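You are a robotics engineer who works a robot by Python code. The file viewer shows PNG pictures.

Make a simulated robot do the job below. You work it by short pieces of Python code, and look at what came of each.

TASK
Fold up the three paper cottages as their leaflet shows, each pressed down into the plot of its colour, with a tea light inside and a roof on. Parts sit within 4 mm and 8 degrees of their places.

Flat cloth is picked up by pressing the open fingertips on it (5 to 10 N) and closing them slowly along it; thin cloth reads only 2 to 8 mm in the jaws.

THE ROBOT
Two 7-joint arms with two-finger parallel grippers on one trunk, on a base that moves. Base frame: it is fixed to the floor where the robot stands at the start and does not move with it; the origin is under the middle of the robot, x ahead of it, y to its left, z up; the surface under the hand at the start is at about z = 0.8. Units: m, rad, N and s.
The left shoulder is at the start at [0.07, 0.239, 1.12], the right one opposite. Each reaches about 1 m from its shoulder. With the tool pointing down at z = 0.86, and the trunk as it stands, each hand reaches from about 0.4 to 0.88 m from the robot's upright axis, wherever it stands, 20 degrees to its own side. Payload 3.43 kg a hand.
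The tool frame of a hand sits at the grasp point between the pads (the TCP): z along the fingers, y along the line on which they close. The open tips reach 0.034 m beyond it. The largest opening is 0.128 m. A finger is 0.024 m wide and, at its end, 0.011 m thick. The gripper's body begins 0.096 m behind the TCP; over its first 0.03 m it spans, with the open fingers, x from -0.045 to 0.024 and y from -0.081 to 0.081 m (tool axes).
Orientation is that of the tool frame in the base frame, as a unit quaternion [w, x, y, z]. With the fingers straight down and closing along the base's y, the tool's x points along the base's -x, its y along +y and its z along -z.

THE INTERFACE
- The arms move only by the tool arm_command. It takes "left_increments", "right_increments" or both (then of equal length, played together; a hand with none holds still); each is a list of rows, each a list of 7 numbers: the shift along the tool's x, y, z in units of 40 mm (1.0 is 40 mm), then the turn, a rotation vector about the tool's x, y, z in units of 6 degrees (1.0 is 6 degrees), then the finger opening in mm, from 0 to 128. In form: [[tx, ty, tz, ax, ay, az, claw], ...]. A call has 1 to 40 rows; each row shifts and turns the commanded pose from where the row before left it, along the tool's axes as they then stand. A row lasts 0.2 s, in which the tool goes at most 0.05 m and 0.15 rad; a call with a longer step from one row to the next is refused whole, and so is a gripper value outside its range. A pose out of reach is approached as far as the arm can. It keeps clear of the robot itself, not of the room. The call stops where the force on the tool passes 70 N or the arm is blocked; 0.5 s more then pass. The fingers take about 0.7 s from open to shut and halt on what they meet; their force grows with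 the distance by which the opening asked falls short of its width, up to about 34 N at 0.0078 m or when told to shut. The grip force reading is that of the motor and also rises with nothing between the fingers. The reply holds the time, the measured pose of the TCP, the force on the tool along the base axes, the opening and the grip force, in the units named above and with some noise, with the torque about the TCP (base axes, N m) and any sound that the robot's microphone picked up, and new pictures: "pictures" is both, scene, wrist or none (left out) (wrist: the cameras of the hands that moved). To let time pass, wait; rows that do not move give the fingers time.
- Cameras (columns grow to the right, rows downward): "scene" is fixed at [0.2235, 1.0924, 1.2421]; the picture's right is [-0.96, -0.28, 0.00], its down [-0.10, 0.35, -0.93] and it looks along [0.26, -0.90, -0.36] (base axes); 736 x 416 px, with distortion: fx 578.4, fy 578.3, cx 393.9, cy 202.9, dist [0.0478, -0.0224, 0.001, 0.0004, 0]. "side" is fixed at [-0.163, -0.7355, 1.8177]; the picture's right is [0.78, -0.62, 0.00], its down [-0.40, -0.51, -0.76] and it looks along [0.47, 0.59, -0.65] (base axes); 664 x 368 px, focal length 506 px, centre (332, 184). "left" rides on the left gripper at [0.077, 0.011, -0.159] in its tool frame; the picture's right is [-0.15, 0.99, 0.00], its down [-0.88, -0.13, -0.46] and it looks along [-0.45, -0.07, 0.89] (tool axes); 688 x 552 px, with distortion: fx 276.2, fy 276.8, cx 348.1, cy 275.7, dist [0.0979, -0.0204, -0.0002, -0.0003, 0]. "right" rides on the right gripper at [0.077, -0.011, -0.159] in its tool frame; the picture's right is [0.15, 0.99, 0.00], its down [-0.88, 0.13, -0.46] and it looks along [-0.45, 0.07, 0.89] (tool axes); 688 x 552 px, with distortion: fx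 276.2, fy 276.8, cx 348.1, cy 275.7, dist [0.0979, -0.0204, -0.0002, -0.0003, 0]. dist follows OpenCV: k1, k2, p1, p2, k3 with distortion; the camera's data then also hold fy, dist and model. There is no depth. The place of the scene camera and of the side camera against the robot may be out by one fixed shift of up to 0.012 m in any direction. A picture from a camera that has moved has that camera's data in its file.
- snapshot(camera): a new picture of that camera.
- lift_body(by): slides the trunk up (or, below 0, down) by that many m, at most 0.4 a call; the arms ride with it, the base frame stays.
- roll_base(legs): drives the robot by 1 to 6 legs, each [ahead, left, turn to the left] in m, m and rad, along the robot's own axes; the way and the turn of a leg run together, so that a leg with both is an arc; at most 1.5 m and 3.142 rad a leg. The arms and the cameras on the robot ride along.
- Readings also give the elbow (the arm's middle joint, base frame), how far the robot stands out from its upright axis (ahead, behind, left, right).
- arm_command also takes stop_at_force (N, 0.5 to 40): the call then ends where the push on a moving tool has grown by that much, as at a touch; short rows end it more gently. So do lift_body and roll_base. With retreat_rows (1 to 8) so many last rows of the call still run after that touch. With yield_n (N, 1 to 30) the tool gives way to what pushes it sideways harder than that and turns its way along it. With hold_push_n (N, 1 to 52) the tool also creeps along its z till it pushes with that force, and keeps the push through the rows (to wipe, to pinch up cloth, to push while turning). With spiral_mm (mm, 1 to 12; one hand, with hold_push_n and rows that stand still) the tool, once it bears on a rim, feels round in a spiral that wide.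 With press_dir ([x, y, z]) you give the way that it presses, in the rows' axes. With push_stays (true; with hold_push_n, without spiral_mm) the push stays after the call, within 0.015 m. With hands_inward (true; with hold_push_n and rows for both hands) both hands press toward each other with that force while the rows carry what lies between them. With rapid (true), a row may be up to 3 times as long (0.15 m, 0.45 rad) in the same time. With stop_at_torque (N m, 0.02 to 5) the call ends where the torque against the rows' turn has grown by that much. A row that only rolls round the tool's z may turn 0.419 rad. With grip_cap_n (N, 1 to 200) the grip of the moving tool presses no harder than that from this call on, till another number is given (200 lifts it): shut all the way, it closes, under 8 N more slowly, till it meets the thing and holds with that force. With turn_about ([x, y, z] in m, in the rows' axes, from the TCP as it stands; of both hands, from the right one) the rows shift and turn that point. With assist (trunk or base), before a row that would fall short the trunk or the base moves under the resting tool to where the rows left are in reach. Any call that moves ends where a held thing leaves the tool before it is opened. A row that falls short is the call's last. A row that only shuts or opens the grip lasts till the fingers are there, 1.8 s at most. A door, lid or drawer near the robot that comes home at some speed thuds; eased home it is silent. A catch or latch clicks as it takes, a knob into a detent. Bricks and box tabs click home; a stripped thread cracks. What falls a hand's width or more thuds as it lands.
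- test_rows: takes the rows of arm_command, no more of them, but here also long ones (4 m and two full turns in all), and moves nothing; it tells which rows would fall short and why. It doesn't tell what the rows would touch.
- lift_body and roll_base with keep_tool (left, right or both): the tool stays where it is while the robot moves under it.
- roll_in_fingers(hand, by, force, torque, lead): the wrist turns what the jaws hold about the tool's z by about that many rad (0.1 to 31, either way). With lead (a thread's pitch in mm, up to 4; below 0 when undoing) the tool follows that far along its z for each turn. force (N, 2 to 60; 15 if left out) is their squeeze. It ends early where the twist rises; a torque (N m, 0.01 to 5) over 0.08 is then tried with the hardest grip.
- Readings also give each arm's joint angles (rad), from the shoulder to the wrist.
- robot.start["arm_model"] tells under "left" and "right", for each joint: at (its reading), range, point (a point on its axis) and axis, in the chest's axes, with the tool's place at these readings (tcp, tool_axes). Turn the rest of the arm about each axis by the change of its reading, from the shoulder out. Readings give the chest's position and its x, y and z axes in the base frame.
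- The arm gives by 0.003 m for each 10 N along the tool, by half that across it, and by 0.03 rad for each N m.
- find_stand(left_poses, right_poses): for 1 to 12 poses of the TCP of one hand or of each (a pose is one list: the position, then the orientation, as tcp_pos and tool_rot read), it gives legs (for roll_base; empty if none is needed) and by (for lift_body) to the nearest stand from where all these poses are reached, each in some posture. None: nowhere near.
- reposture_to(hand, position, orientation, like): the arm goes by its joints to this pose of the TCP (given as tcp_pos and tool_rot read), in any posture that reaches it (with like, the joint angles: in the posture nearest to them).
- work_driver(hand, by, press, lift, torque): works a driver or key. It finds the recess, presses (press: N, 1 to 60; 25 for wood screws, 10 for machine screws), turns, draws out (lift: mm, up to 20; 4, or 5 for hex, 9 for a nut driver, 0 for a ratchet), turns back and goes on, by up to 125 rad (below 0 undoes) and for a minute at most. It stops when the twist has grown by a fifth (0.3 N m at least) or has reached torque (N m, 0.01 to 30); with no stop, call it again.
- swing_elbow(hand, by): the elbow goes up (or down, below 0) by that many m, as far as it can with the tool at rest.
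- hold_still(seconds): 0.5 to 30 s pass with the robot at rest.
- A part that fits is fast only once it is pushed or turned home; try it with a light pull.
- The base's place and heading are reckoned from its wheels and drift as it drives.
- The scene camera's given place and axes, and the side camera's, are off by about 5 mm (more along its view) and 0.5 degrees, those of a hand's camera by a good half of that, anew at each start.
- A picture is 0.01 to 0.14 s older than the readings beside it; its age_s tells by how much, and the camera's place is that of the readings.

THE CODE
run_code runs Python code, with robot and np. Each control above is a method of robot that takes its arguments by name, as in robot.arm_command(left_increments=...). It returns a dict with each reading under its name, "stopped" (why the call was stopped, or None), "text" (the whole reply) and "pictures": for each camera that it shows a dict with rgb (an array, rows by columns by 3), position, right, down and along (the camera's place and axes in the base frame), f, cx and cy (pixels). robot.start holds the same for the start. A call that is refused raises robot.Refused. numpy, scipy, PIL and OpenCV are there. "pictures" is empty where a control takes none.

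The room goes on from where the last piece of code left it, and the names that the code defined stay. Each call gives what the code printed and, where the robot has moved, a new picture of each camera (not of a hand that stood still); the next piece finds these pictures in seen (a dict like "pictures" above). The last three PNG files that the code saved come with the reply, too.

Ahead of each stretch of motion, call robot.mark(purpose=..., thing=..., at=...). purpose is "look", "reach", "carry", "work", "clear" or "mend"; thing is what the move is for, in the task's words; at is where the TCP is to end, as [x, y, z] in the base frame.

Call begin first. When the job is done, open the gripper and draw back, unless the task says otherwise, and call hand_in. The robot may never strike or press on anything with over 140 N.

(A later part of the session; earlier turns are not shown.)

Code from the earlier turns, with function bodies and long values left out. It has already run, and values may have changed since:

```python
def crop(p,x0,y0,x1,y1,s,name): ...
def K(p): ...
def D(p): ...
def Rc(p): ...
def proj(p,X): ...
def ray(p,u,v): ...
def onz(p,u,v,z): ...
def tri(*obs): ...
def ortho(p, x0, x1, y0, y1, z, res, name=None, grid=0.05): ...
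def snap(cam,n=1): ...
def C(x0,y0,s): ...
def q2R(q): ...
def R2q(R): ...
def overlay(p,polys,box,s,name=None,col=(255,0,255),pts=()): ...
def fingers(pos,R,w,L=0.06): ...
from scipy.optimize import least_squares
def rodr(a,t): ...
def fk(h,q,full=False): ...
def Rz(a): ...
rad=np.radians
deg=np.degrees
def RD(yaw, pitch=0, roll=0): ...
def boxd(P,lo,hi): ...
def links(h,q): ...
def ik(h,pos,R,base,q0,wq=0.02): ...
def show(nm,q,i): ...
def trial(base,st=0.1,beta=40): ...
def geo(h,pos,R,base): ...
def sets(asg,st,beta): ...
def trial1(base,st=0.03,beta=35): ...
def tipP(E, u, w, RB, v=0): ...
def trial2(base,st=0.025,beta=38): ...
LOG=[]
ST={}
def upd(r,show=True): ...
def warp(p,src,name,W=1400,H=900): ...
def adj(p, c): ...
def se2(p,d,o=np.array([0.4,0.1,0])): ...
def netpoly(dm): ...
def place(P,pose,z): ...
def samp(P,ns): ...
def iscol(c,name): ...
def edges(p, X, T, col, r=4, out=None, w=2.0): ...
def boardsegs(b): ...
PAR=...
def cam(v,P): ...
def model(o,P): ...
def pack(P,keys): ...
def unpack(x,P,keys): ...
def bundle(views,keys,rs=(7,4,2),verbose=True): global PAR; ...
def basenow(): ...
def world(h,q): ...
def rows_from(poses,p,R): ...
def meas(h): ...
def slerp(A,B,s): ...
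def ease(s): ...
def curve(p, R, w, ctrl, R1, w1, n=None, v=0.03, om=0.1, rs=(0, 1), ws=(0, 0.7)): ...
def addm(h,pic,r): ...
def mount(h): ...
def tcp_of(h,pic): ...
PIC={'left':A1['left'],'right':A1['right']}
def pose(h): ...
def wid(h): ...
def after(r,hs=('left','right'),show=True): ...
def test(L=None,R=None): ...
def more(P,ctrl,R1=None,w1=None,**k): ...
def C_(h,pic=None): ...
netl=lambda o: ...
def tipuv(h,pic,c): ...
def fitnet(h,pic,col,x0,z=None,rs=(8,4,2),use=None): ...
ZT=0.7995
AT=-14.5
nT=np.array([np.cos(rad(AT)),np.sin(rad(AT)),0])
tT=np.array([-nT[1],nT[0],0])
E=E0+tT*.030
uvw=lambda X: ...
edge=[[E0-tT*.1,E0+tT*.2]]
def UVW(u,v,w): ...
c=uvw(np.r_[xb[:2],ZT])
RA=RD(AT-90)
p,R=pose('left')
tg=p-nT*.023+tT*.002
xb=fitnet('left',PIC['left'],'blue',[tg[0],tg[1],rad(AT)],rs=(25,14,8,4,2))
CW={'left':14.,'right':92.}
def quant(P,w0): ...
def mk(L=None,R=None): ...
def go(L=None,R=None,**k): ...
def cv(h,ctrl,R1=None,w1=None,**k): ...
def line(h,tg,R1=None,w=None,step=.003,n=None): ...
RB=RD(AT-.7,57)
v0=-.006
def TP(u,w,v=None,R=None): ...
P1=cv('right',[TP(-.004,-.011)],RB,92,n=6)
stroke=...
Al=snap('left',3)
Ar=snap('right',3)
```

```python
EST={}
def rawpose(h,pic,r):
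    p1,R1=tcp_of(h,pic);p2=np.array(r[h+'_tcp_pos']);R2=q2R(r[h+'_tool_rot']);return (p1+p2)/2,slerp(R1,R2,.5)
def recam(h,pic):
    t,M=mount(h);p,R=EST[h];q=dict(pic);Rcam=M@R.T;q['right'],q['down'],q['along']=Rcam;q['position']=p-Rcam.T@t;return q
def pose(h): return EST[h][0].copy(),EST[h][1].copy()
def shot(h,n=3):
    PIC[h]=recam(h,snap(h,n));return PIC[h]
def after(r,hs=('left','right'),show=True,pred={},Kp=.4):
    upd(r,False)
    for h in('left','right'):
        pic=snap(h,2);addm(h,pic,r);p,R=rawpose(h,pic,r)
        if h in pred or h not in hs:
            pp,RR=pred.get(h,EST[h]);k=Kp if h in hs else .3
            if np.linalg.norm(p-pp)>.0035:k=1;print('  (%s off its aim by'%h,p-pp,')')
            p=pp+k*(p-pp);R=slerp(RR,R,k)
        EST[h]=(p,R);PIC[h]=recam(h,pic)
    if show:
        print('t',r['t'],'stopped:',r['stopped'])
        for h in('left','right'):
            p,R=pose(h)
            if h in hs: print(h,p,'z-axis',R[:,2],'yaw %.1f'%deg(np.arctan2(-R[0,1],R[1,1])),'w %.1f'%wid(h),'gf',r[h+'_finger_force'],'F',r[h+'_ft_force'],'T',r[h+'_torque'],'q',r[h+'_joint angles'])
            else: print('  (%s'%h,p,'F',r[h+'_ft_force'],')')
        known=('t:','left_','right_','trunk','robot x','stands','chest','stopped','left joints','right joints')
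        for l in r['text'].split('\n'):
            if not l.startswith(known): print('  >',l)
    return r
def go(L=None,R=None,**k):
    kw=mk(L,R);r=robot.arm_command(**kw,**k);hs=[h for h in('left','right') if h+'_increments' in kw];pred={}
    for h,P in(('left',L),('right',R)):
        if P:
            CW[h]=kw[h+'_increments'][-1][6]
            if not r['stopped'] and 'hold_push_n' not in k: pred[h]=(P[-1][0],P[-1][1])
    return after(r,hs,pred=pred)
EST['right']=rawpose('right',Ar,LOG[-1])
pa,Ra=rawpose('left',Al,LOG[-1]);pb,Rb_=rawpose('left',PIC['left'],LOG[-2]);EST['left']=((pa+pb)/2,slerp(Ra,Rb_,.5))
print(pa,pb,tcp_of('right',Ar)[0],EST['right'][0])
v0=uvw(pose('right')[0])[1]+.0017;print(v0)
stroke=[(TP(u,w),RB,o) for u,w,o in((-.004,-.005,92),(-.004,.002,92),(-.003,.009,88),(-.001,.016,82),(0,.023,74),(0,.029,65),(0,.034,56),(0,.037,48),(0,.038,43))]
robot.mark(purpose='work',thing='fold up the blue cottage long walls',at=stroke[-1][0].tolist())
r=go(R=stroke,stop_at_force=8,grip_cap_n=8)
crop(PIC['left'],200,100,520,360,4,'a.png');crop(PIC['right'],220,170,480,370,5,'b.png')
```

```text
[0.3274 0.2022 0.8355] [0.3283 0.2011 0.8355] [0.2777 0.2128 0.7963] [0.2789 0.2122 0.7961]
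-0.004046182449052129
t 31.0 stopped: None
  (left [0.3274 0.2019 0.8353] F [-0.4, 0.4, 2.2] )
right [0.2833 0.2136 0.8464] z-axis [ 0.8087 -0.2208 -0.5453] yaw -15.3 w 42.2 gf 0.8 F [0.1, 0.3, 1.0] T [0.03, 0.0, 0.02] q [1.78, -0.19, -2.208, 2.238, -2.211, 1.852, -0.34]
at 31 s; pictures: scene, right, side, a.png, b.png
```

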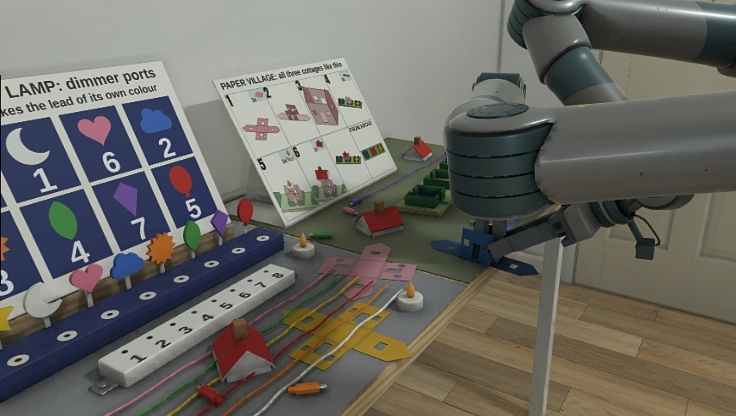

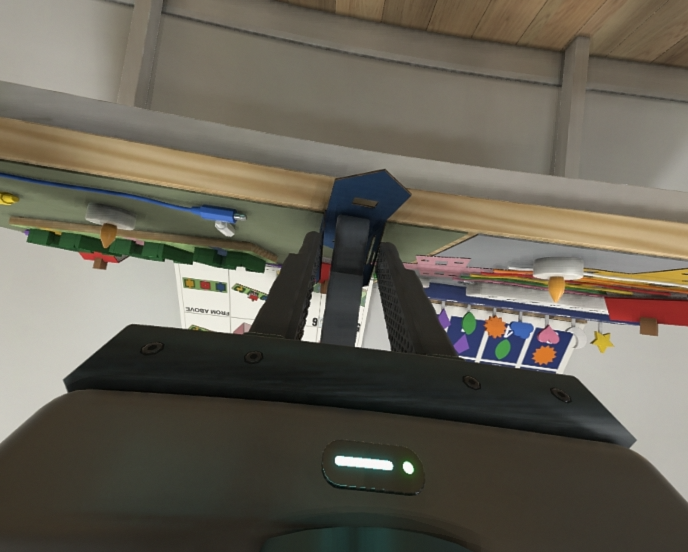

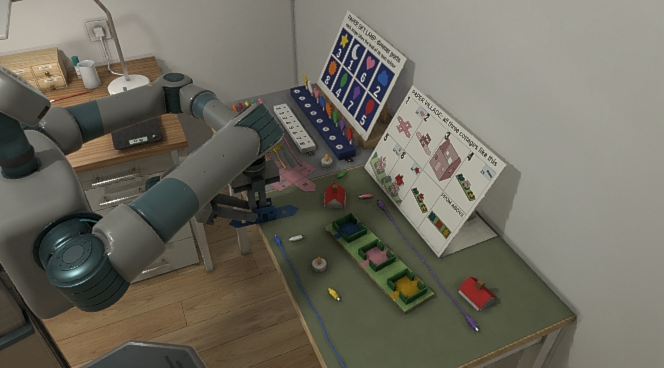

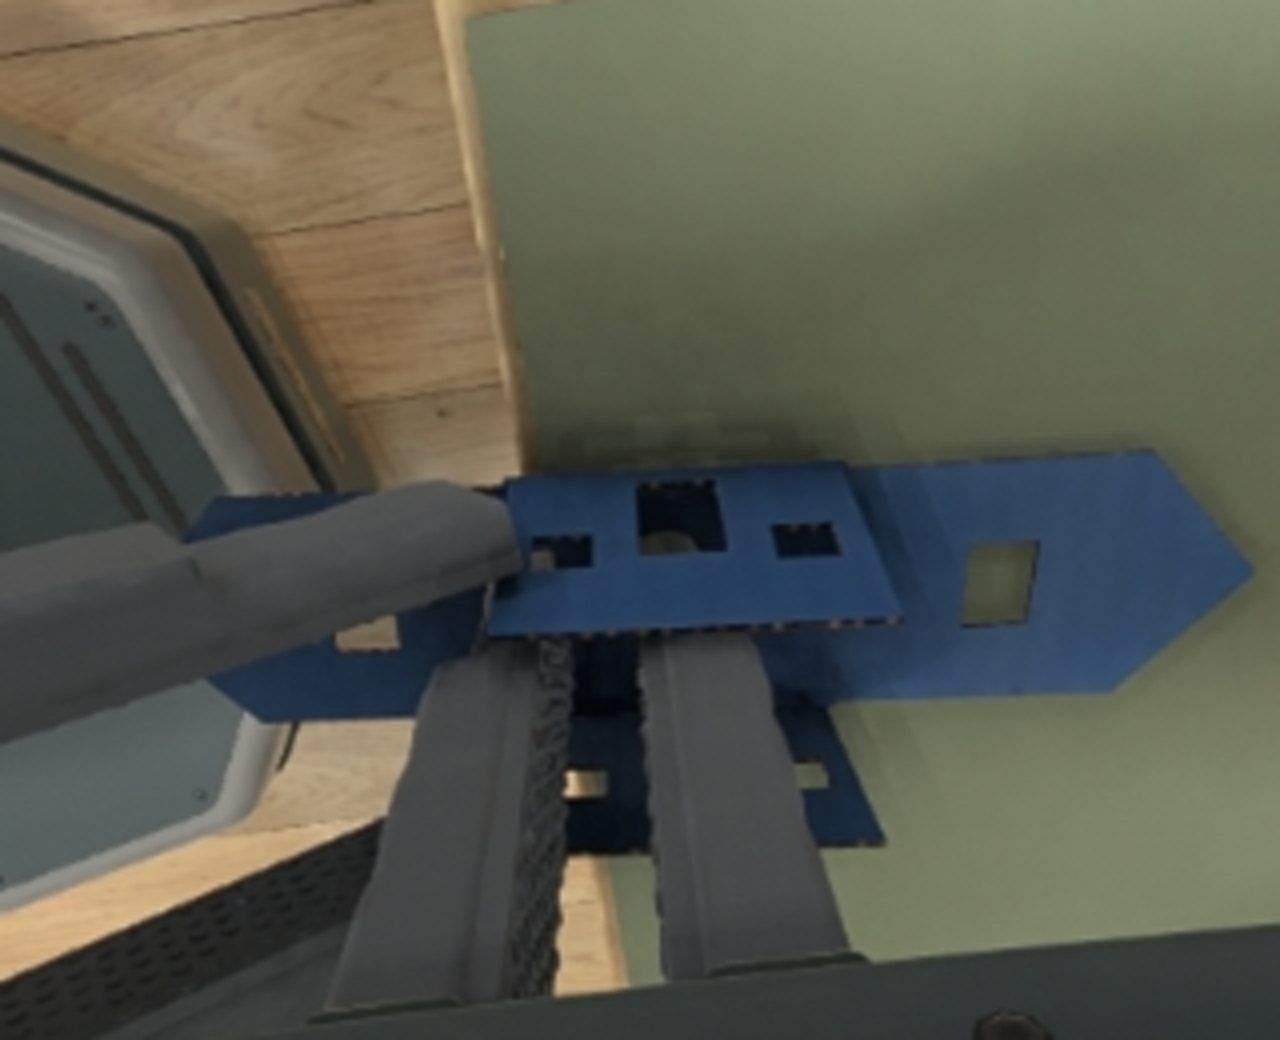

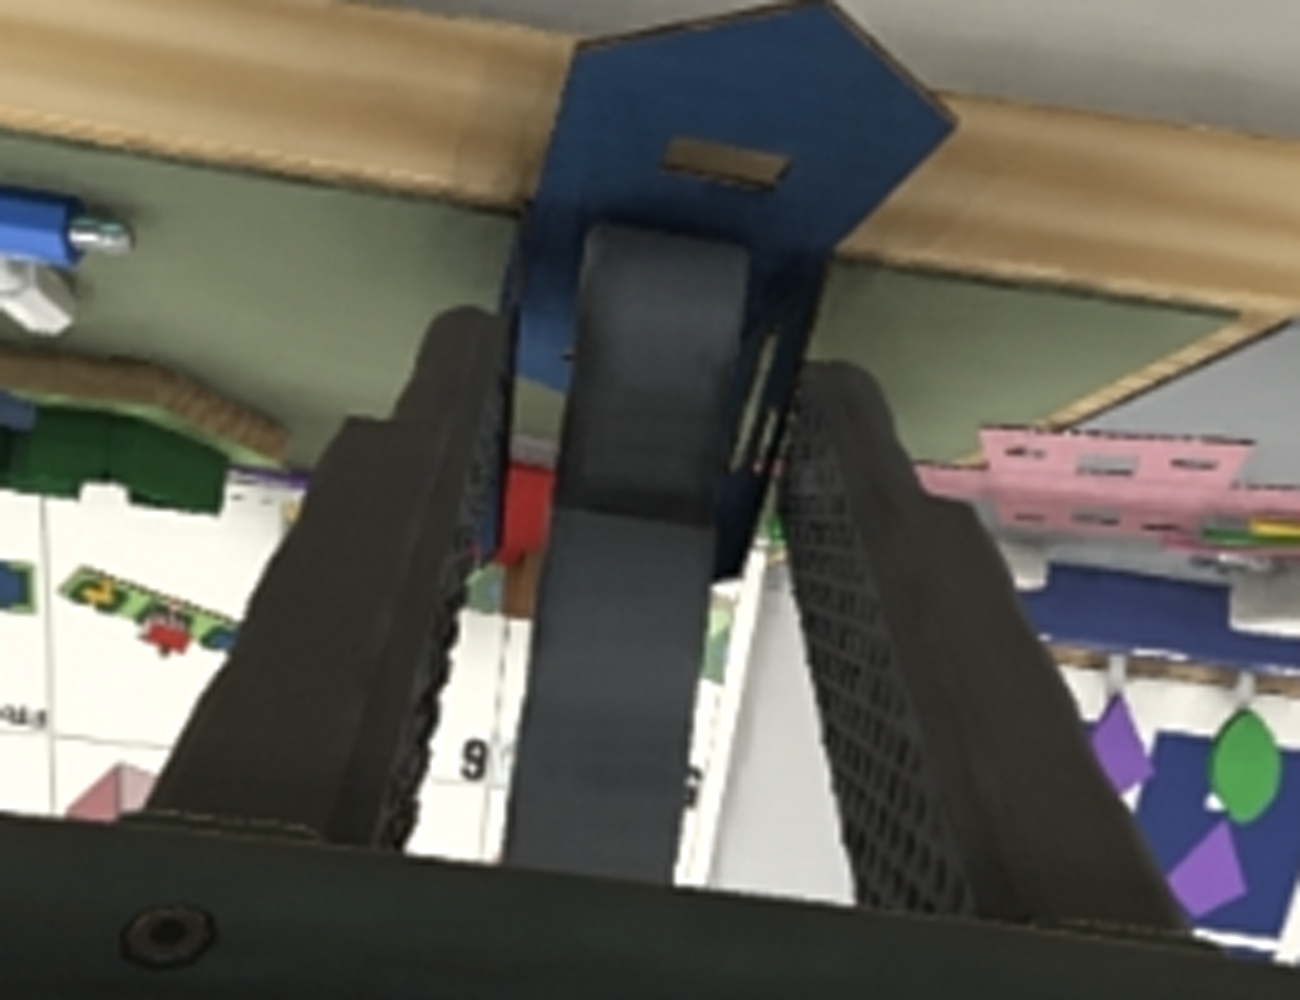

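```python
HA,HB=.030,.024
def panels(x,ang,z=None,R3=None):
    # ang: W+ (left), W- (right), G+ (far), G- (near), in rad ; returns dict of closed outlines
    gt,ge,gw,lh,lw=PAR['dm'];z=ZT+.0005 if z is None else z;out={}
    for nm,sg,a in(('W+',1,ang[0]),('W-',-1,ang[1])):
        L=lh-HB;out[nm]=np.array([[u,sg*(HB+s*np.cos(a)),s*np.sin(a)] for u,s in((-lw,0),(-lw,L),(lw,L),(lw,0))])
    for nm,sg,a in(('G+',1,ang[2]),('G-',-1,ang[3])):
        out[nm]=np.array([[sg*(HA+s*np.cos(a)),v,s*np.sin(a)] for v,s in((-gw,0),(-gw,ge-HA),(0,gt-HA),(gw,ge-HA),(gw,0))])
    out['F']=np.array([[HA,HB,0],[-HA,HB,0],[-HA,-HB,0],[HA,-HB,0],[HA,HB,0]])
    R=Rz(x[2]) if R3 is None else R3
    return {k:v@R.T+[x[0],x[1],z] for k,v in out.items()}
def fitpts(obs,x0,a0,free=(0,1,2,3),z=None):
    # obs: (camera, panel, corner, u, v)
    def f(y):
        a=np.array(a0,float);a[list(free)]=y[3:];Pn=panels(y[:3],a,z)
        return np.concatenate([proj(c,Pn[k][i])-uv for c,k,i,uv in obs])
    s=least_squares(f,np.r_[x0,np.array(a0,float)[list(free)]],x_scale=.01);a=np.array(a0,float);a[list(free)]=s.x[3:]
    print('uvw',uvw(np.r_[s.x[:2],ZT]),'yaw %.1f'%deg(s.x[2]),'walls',np.round(deg(a),1),'res',np.round(s.fun,1));return s.x[:3],a
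cl=C(200,100,4);cL=C_('left')
xb,ab=fitpts([(cL,'G+',2,cl(1254,571)),(cL,'G+',3,cl(1155,450)),(cL,'G+',1,cl(1112,692)),(cL,'G-',3,cl(218,495)),(cL,'G-',1,cl(260,722)),(cL,'W+',1,cl(490,636)),(cL,'W+',2,cl(903,620)),(cL,'W+',3,cl(845,461)),(cL,'W-',2,cl(886,845))],xb,[1.6,1.6,0,0],(0,1))
tg=TP(-.006,.034)
robot.mark(purpose='clear',thing='blue cottage long walls',at=tg.tolist())
r=go(R=line('right',tg,RB,80,n=2),grip_cap_n=200)
crop(shot('left'),200,100,520,360,4,'a.png');crop(PIC['right'],220,170,480,370,5,'b.png')
```

```text
uvw [ 0.0248 -0.0056  0.    ] yaw -20.6 walls [98.9 93.1  0.   0. ] res [-0.  -0.  -0.2  0.  -1.3 -0.4 -0.9 -0.4  0.8  0.   0.4  0.2  1.2 -0.1 -1.2  0.3  0.6  0. ]
t 31.8 stopped: None
  (left [0.3271 0.2021 0.8352] F [-0.1, 0.0, 3.0] )
right [0.2782 0.2147 0.8419] z-axis [ 0.8083 -0.2211 -0.5458] yaw -15.3 w 80.0 gf 0.5 F [0.4, -0.1, -0.4] T [0.01, 0.03, 0.0] q [1.766, -0.202, -2.211, 2.239, -2.21, 1.864, -0.325]
at 32 s; pictures: scene, right, side, a.png, b.png
```

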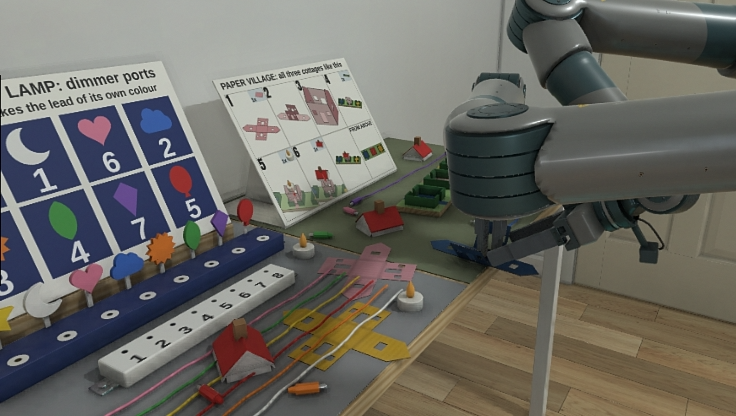

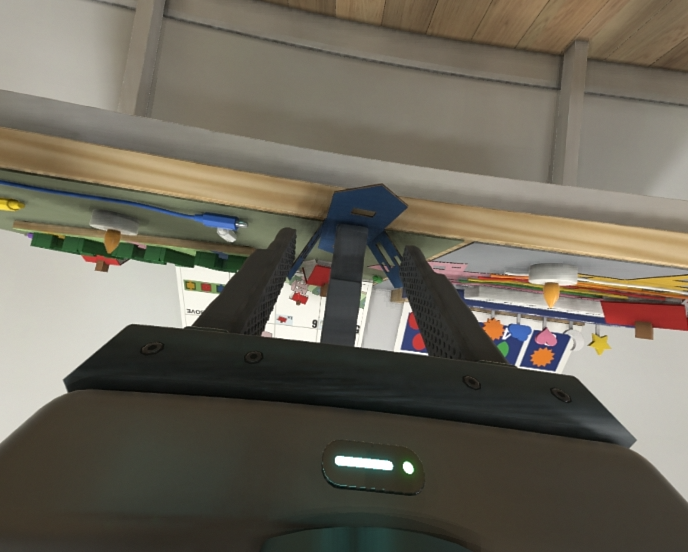

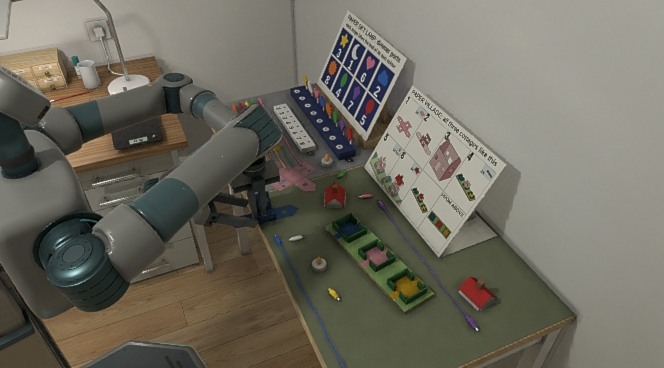

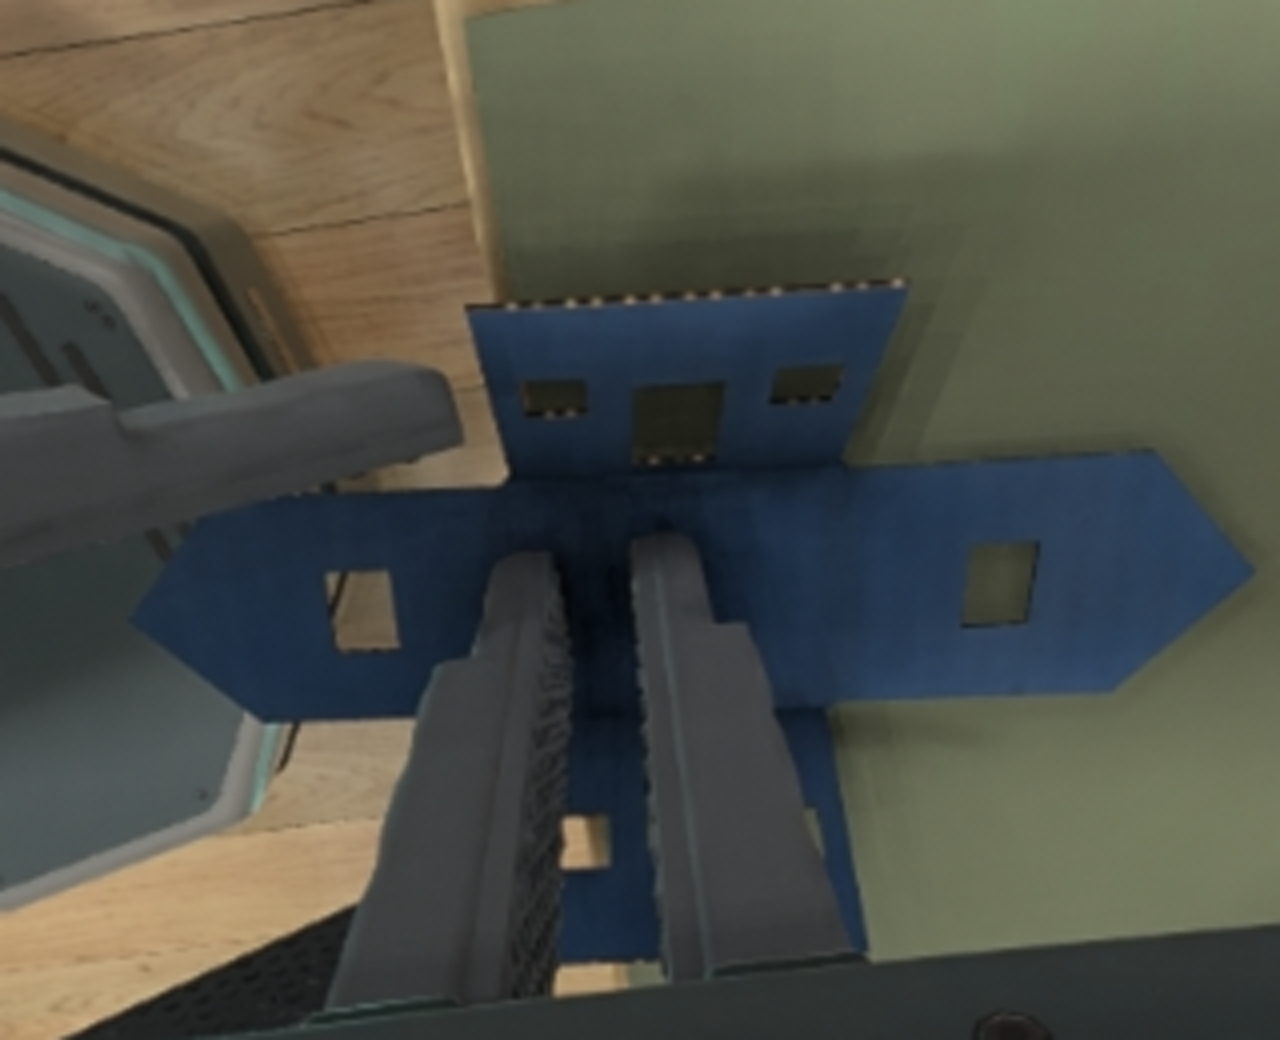

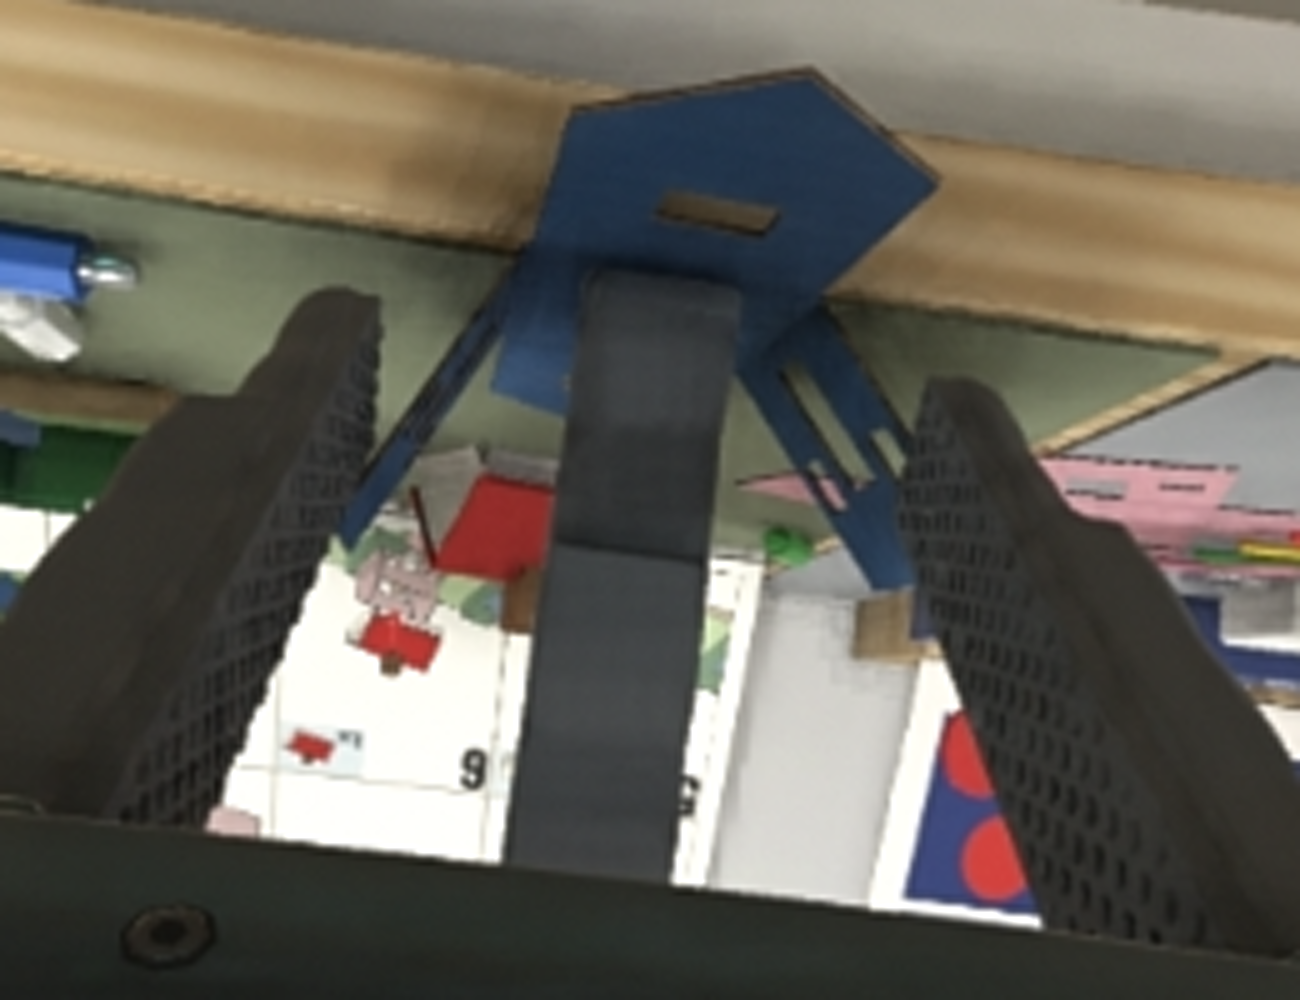

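```python
cL=C_('left');cRr=C_('right');cr=C(220,170,5)
xb,ab=fitpts([(cL,'G+',2,cl(1254,571)),(cL,'G+',3,cl(1155,450)),(cL,'G+',1,cl(1112,692)),(cL,'G-',2,cl(131,621)),(cL,'G-',1,cl(260,722)),(cL,'W+',1,cl(467,306)),(cL,'W+',2,cl(909,282)),(cL,'W+',3,cl(845,465)),(cL,'W-',2,cl(869,958)),(cRr,'W-',2,cr(345,547)),(cRr,'W+',2,cr(875,592)),(cRr,'G-',2,cr(812,68))],xb,[1.,1.,0,0],(0,1,3))
print(uvw(pose('left')[0]))
overlay(cL,list(panels(xb,ab).values())+edge,(200,100,520,360),4,'a.png')
```

```text
uvw [ 0.0243 -0.0056  0.    ] yaw -20.4 walls [49.1 62.7  0.  -2.3] res [-0.3 -0.2 -0.6 -0.  -1.5 -0.5 -0.1 -1.6  1.5 -0.7  0.  -0.1  1.  -0.5 -1.6 -0.5 -0.   0.3 -1.   1.7 -0.8  0.4 -1.6  0.6]
[ 0.0103 -0.0034  0.0357]
at 32 s; pictures: a.png
```

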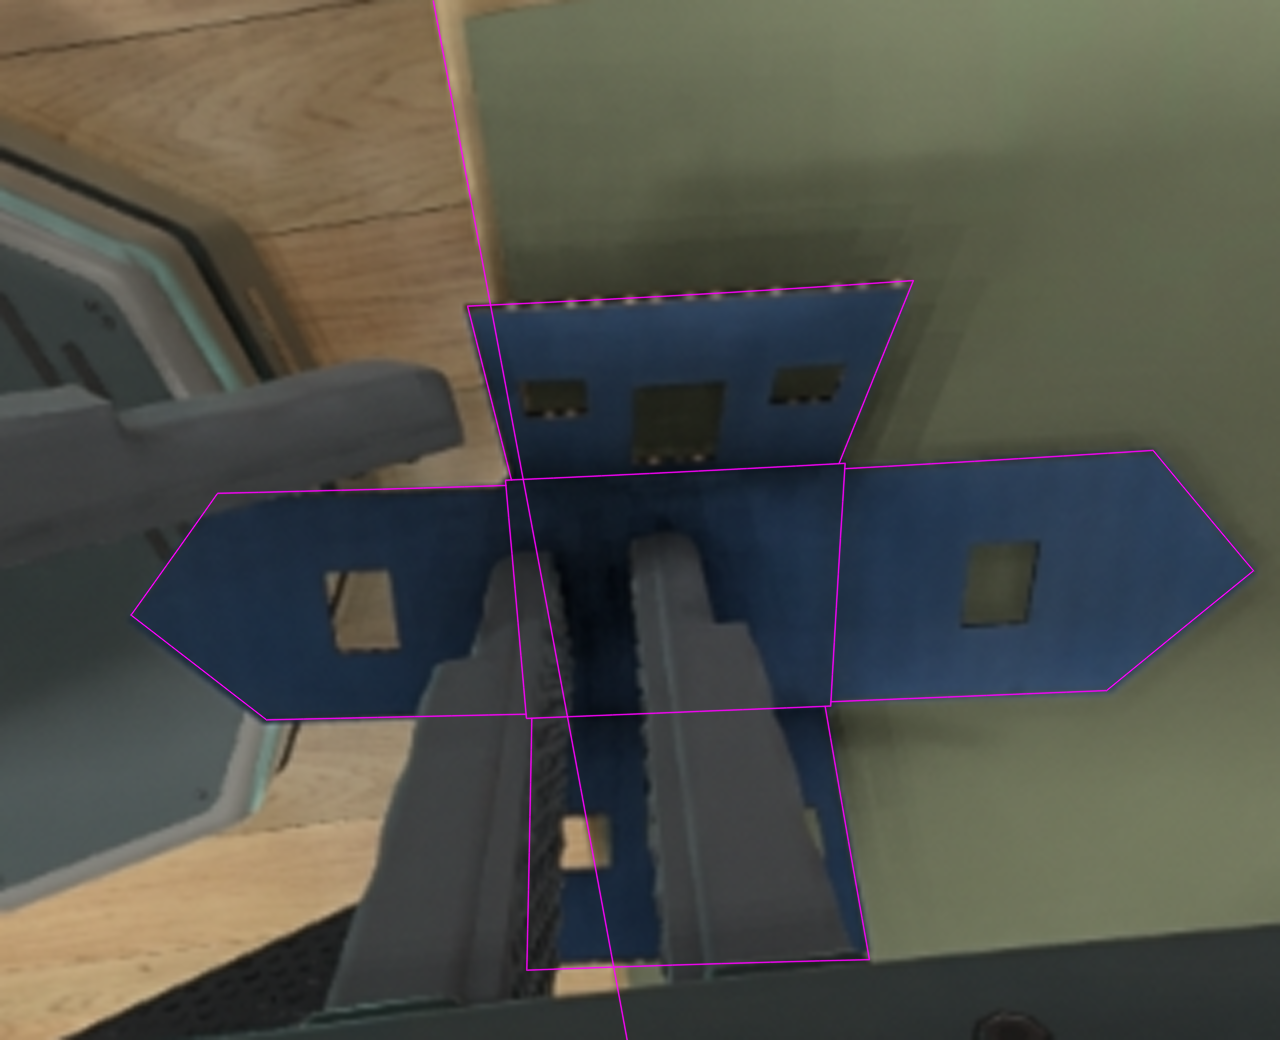

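```python
def wallpose(x,a,s,z=None,off=0):
    # pinch of the right long wall (W-): TCP s from the crease, fingers along the wall
    Rn=Rz(x[2]);z=ZT+.0008 if z is None else z
    e=Rn@[0,-np.cos(a),np.sin(a)];zt=-e;xt=Rn@[-1.,0,0];yt=np.cross(zt,xt)
    return np.array([x[0],x[1],z])+Rn@[0,-HB,0]+e*s+yt*off,np.array([xt,yt,zt]).T
bd=PAR['board'];ZB=ZT+.012
def plotxy(c,bd_=None):
    b=PAR['board'] if bd_ is None else bd_
    return np.r_[b[:2]+np.array([np.cos(b[2]),np.sin(b[2])])*{'blue':.12,'pink':0,'yellow':-.12}[c],b[2]-np.pi]
pp,Rp=wallpose(xb,rad(47),.098)
q=np.array(ST['right_joint angles'])
for nm,(p,R) in (('pre',(pp,Rp)),('pinch',wallpose(xb,rad(47),.062)),('blue',wallpose(plotxy('blue'),rad(42),.062,ZB+.03)),('pink',wallpose(plotxy('pink'),rad(42),.062,ZB+.03)),('yel',wallpose(plotxy('yellow'),rad(42),.062,ZB+.03))):
    q,i=ik('right',p,R,basenow(),q);show(nm,q,i)
p,R=pose('right')
PR=cv('right',[p-nT*.05+[0,0,.01],pp-nT*.07+[0,0,.02],pp],Rp,30,rs=(.1,.95),ws=(.3,.8),om=.11)
for k,(a,B,w) in enumerate(PR): print(k,np.round(np.array([uvw(a+B@[0,sg*(w/2000+.005),.034]) for sg in(1,-1)]).ravel()*1000),round(w))
test(R=more(PR,[wallpose(xb,rad(47),.062)[0]]))
```

```text
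pre        [ 1.92  0.8  -2.29  2.25 -2.04  0.34 -1.08] err 0.000 ang 0.00 jm 0.26 cl 0.262 [ 0.17 -0.32  1.21]
pinch      [ 1.8   0.75 -2.21  2.21 -2.15  0.38 -1.01] err 0.000 ang 0.00 jm 0.31 cl 0.258 [ 0.19 -0.31  1.18]
blue       [ 1.78  0.73 -2.11  2.28 -2.58  1.34  0.33] err 0.000 ang 0.00 jm 0.24 cl 0.256 [ 0.2  -0.3   1.18]
pink       [ 1.63  1.11 -1.92  2.29 -2.61  1.2  -0.02] err 0.000 ang 0.00 jm 0.22 cl 0.290 [ 0.08 -0.4   1.12]
yel        [ 1.67  1.38 -1.94  2.19 -2.53  0.93 -0.3 ] err 0.000 ang 0.00 jm 0.32 cl 0.309 [-0.02 -0.45  1.12]
0 [-17.  41.  25. -18. -49.  25.] 80
1 [-25.  38.  28. -26. -52.  28.] 80
2 [-34.  32.  34. -34. -58.  29.] 80
3 [-40.  22.  42. -37. -67.  30.] 80
4 [-41.   8.  49. -37. -75.  31.] 75
5 [-38.  -8.  55. -34. -80.  32.] 65
6 [-32. -24.  60. -29. -84.  34.] 55
7 [-24. -38.  63. -22. -86.  36.] 45
8 [-14. -49.  63. -14. -87.  38.] 35
9 [ -4. -55.  63.  -5. -87.  39.] 30
10 [  5. -57.  63.   3. -88.  37.] 30
11 [ 13. -58.  63.  10. -87.  36.] 30
12 [ 19. -58.  61.  16. -87.  34.] 30
test: right hand would fall short: row 6, 7, 8 (row 6: joint 4 at its end (1 is at the shoulder); short by 0.009 m and 0.07 rad; another posture of the arm reaches the last pose; with assist the robot looks for a place from which the rows are in reach)
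at 32 s; pictures: scene, side
```

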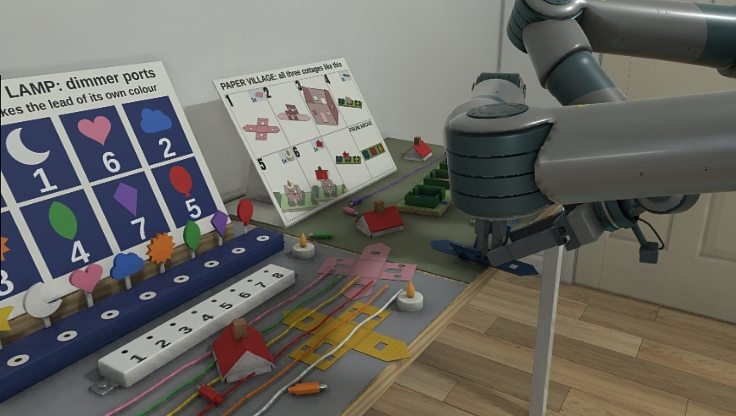

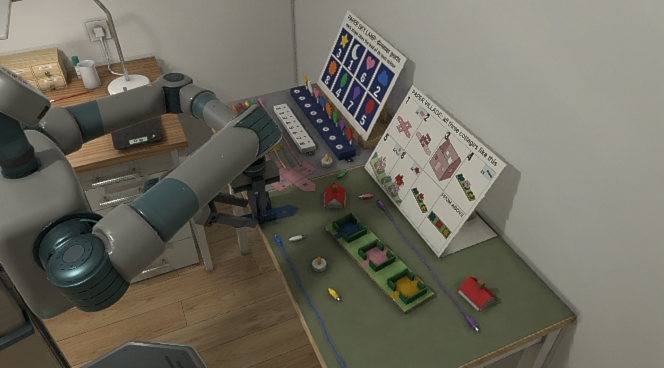

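```python
def via(P,R0,Rm,R1,rs=(0,1)):
    n=len(P);out=[]
    for k,(p,R,w) in enumerate(P,1):
        s=np.clip((ease(k/n)-rs[0])/(rs[1]-rs[0]),0,1);out.append((p,slerp(slerp(R0,Rm,s),slerp(Rm,R1,s),s),w))
    return out
def boxes(w): # tool-frame boxes of a hand
    w=w/2000
    return [([-.012,w,-.096],[.012,w+.019,.034]),([-.012,-w-.019,-.096],[.012,-w,.034]),([-.024,-.081,-.126],[.024,.081,-.096]),([-.045,-.04,-.16],[.03,.04,-.096]),([-.03,-.075,-.16],[.03,.075,-.126]),([-.05,-.05,-.28],[.05,.05,-.16]),([.05,-.03,-.2],[.1,.03,-.145])]
def cloud(w):
    return np.concatenate([np.stack(np.meshgrid(*[np.linspace(a,b,max(2,int((b-a)/.012)+1)) for a,b in zip(lo,hi)]),-1).reshape(-1,3) for lo,hi in boxes(w)])
def handgap(A,B):
    X=(cloud(A[2])@A[1].T+A[0]-B[0])@B[1]
    return min(boxd(X,np.array(lo),np.array(hi)).min() for lo,hi in boxes(B[2]))
def chk(L=None,R=None):
    n=max(len(L or []),len(R or []))
    f=lambda P,h:(P+[P[-1]]*(n-len(P))) if P else [(*pose(h),CW[h])]*n
    Lp,Rp_=f(L,'left'),f(R,'right')
    print('n',n,'hand gap mm',[int(handgap(a,b)*1000) for a,b in zip(Lp,Rp_)])
    for h,P in(('left',L),('right',R)):
        if P:
            rw=np.array(rows_from(P,*pose(h)));print(h,'max step %.3f turn %.3f'%(np.linalg.norm(rw[:,:3],axis=1).max()*.04,np.linalg.norm(rw[:,3:6],axis=1).max()*rad(6)),'lowest %.3f'%min((cloud(w)@Q.T+q)[:,2].min()-ZT for q,Q,w in P))
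    return test(L,R)
p,R=pose('right')
PR=via(cv('right',[p-nT*.035+[0,0,.015],pp-nT*.06+[0,0,.03],pp],Rp,30,n=15,ws=(.3,.8)),R,RD(AT,15),Rp,(.05,1))
for k,(a,B,w) in enumerate(PR): print(k,np.round(np.array([uvw(a+B@[0,sg*(w/2000+.005),.034]) for sg in(1,-1)]).ravel()*1000),round(w))
chk(R=more(PR,[wallpose(xb,rad(47),.062)[0]]))
```

```text
0 [-15.  41.  26. -17. -49.  26.] 80
1 [-21.  38.  29. -22. -52.  29.] 80
2 [-27.  32.  32. -28. -58.  31.] 80
3 [-31.  24.  36. -32. -66.  34.] 80
4 [-33.  15.  41. -33. -75.  37.] 80
5 [-34.   2.  46. -33. -81.  39.] 73
6 [-32. -12.  51. -31. -86.  40.] 64
7 [-28. -25.  55. -28. -89.  42.] 56
8 [-22. -37.  58. -22. -92.  43.] 47
9 [-15. -48.  60. -16. -93.  43.] 39
10 [ -7. -56.  61.  -8. -92.  43.] 31
11 [  1. -58.  62.  -0. -92.  41.] 30
12 [  9. -59.  62.   7. -91.  38.] 30
13 [ 15. -59.  61.  12. -89.  36.] 30
14 [ 19. -58.  61.  16. -87.  34.] 30
n 17 hand gap mm [26, 24, 19, 13, 10, 0, -6, -7, -7, -9, 5, 17, 29, 31, 31, 20, 8]
right max step 0.018 turn 0.112 lowest -0.002
test: every row is in reach
at 32 s; pictures: scene, side
```

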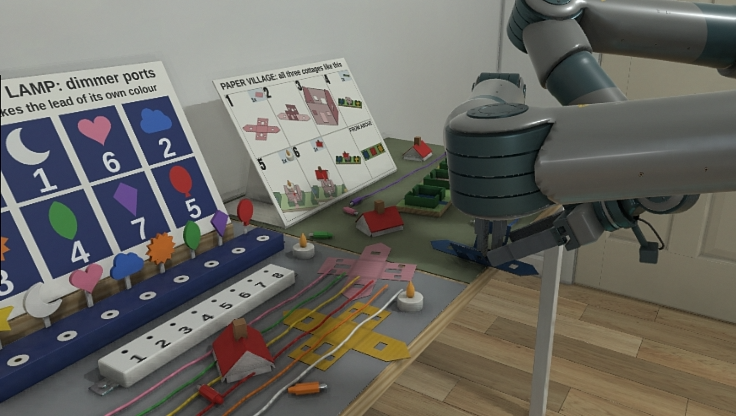

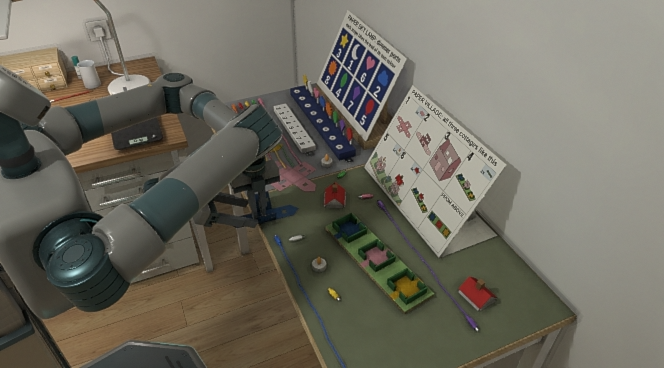

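```python
pk=PAR['pink'];p,R=pose('left');tgL=np.array([pk[0]+.008,pk[1]+.003,ZT+.034+.07])
PL=cv('left',[p+[0,0,.10],p+[.06,.04,.13],tgL+[-.02,0,.04],tgL],RD(deg(pk[2])-270),14,n=15,rs=(.25,1))
p,R=pose('right')
PR=via(cv('right',[p-nT*.04+[0,0,.015],pp-nT*.06+[0,0,.03],pp],Rp,16,n=15,ws=(.35,.9)),R,RD(AT,20),Rp,(.08,1))
PR=[(p,R,80)]+PR
for k,(a,B,w) in enumerate(PL[:8]): print(k,np.round(uvw(a+B@[0,0,.034])*1000))
chk(PL,PR)
```

```text
0 [10. -3. 11.]
1 [11. -2. 24.]
2 [14.  0. 41.]
3 [19.  6. 59.]
4 [28. 15. 77.]
5 [41. 29. 92.]
6 [ 58.  44. 102.]
7 [ 76.  61. 107.]
n 16 hand gap mm [27, 25, 20, 24, 41, 57, 75, 103, 128, 151, 172, 183, 195, 204, 206, 207]
left max step 0.025 turn 0.143 lowest 0.011
right max step 0.013 turn 0.117 lowest 0.014
test: every row is in reach
at 32 s; pictures: scene, side
```

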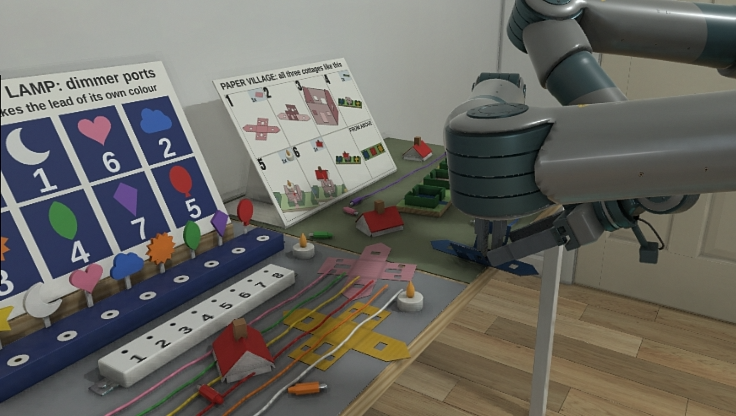

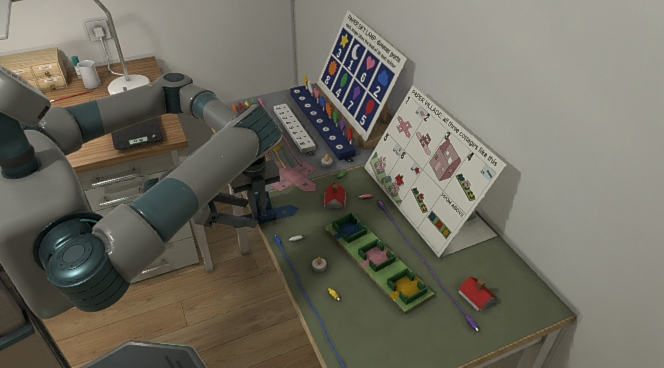

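```python
PR=PR[1:];PL=[(*pose('left'),14)]+PL
chk(PL,PR)
robot.mark(purpose='reach',thing='blue cottage long wall',at=pp.tolist())
r=go(PL,PR)
crop(PIC['right'],180,110,520,370,4,'a.png')
overlay(C_('right'),list(panels(xb,[ab[0],rad(47),0,0]).values())+edge+fingers(*pose('right'),.016,.04),(180,110,520,370),4,'b.png')
```

```text
n 16 hand gap mm [27, 24, 19, 14, 20, 34, 49, 73, 97, 127, 152, 169, 185, 199, 206, 207]
left max step 0.025 turn 0.143 lowest 0.002
right max step 0.013 turn 0.117 lowest 0.016
test: every row is in reach
t 36.4 stopped: None
left [0.5165 0.2962 0.9031] z-axis [-0.0011  0.0019 -1.    ] yaw -174.5 w 13.8 gf 0.0 F [0.5, 0.3, 0.1] T [0.02, 0.0, 0.0] q [1.536, 0.298, -1.461, 1.216, 1.501, -1.653, -2.133]
right [0.3079 0.1116 0.8718] z-axis [ 0.2384  0.6405 -0.73  ] yaw -20.5 w 15.8 gf 0.0 F [-0.8, 0.2, -0.9] T [-0.01, 0.0, 0.03] q [1.658, 0.904, -1.946, 2.264, -1.937, 0.562, -1.279]
at 36 s; pictures: scene, right, left, side, a.png, b.png
```

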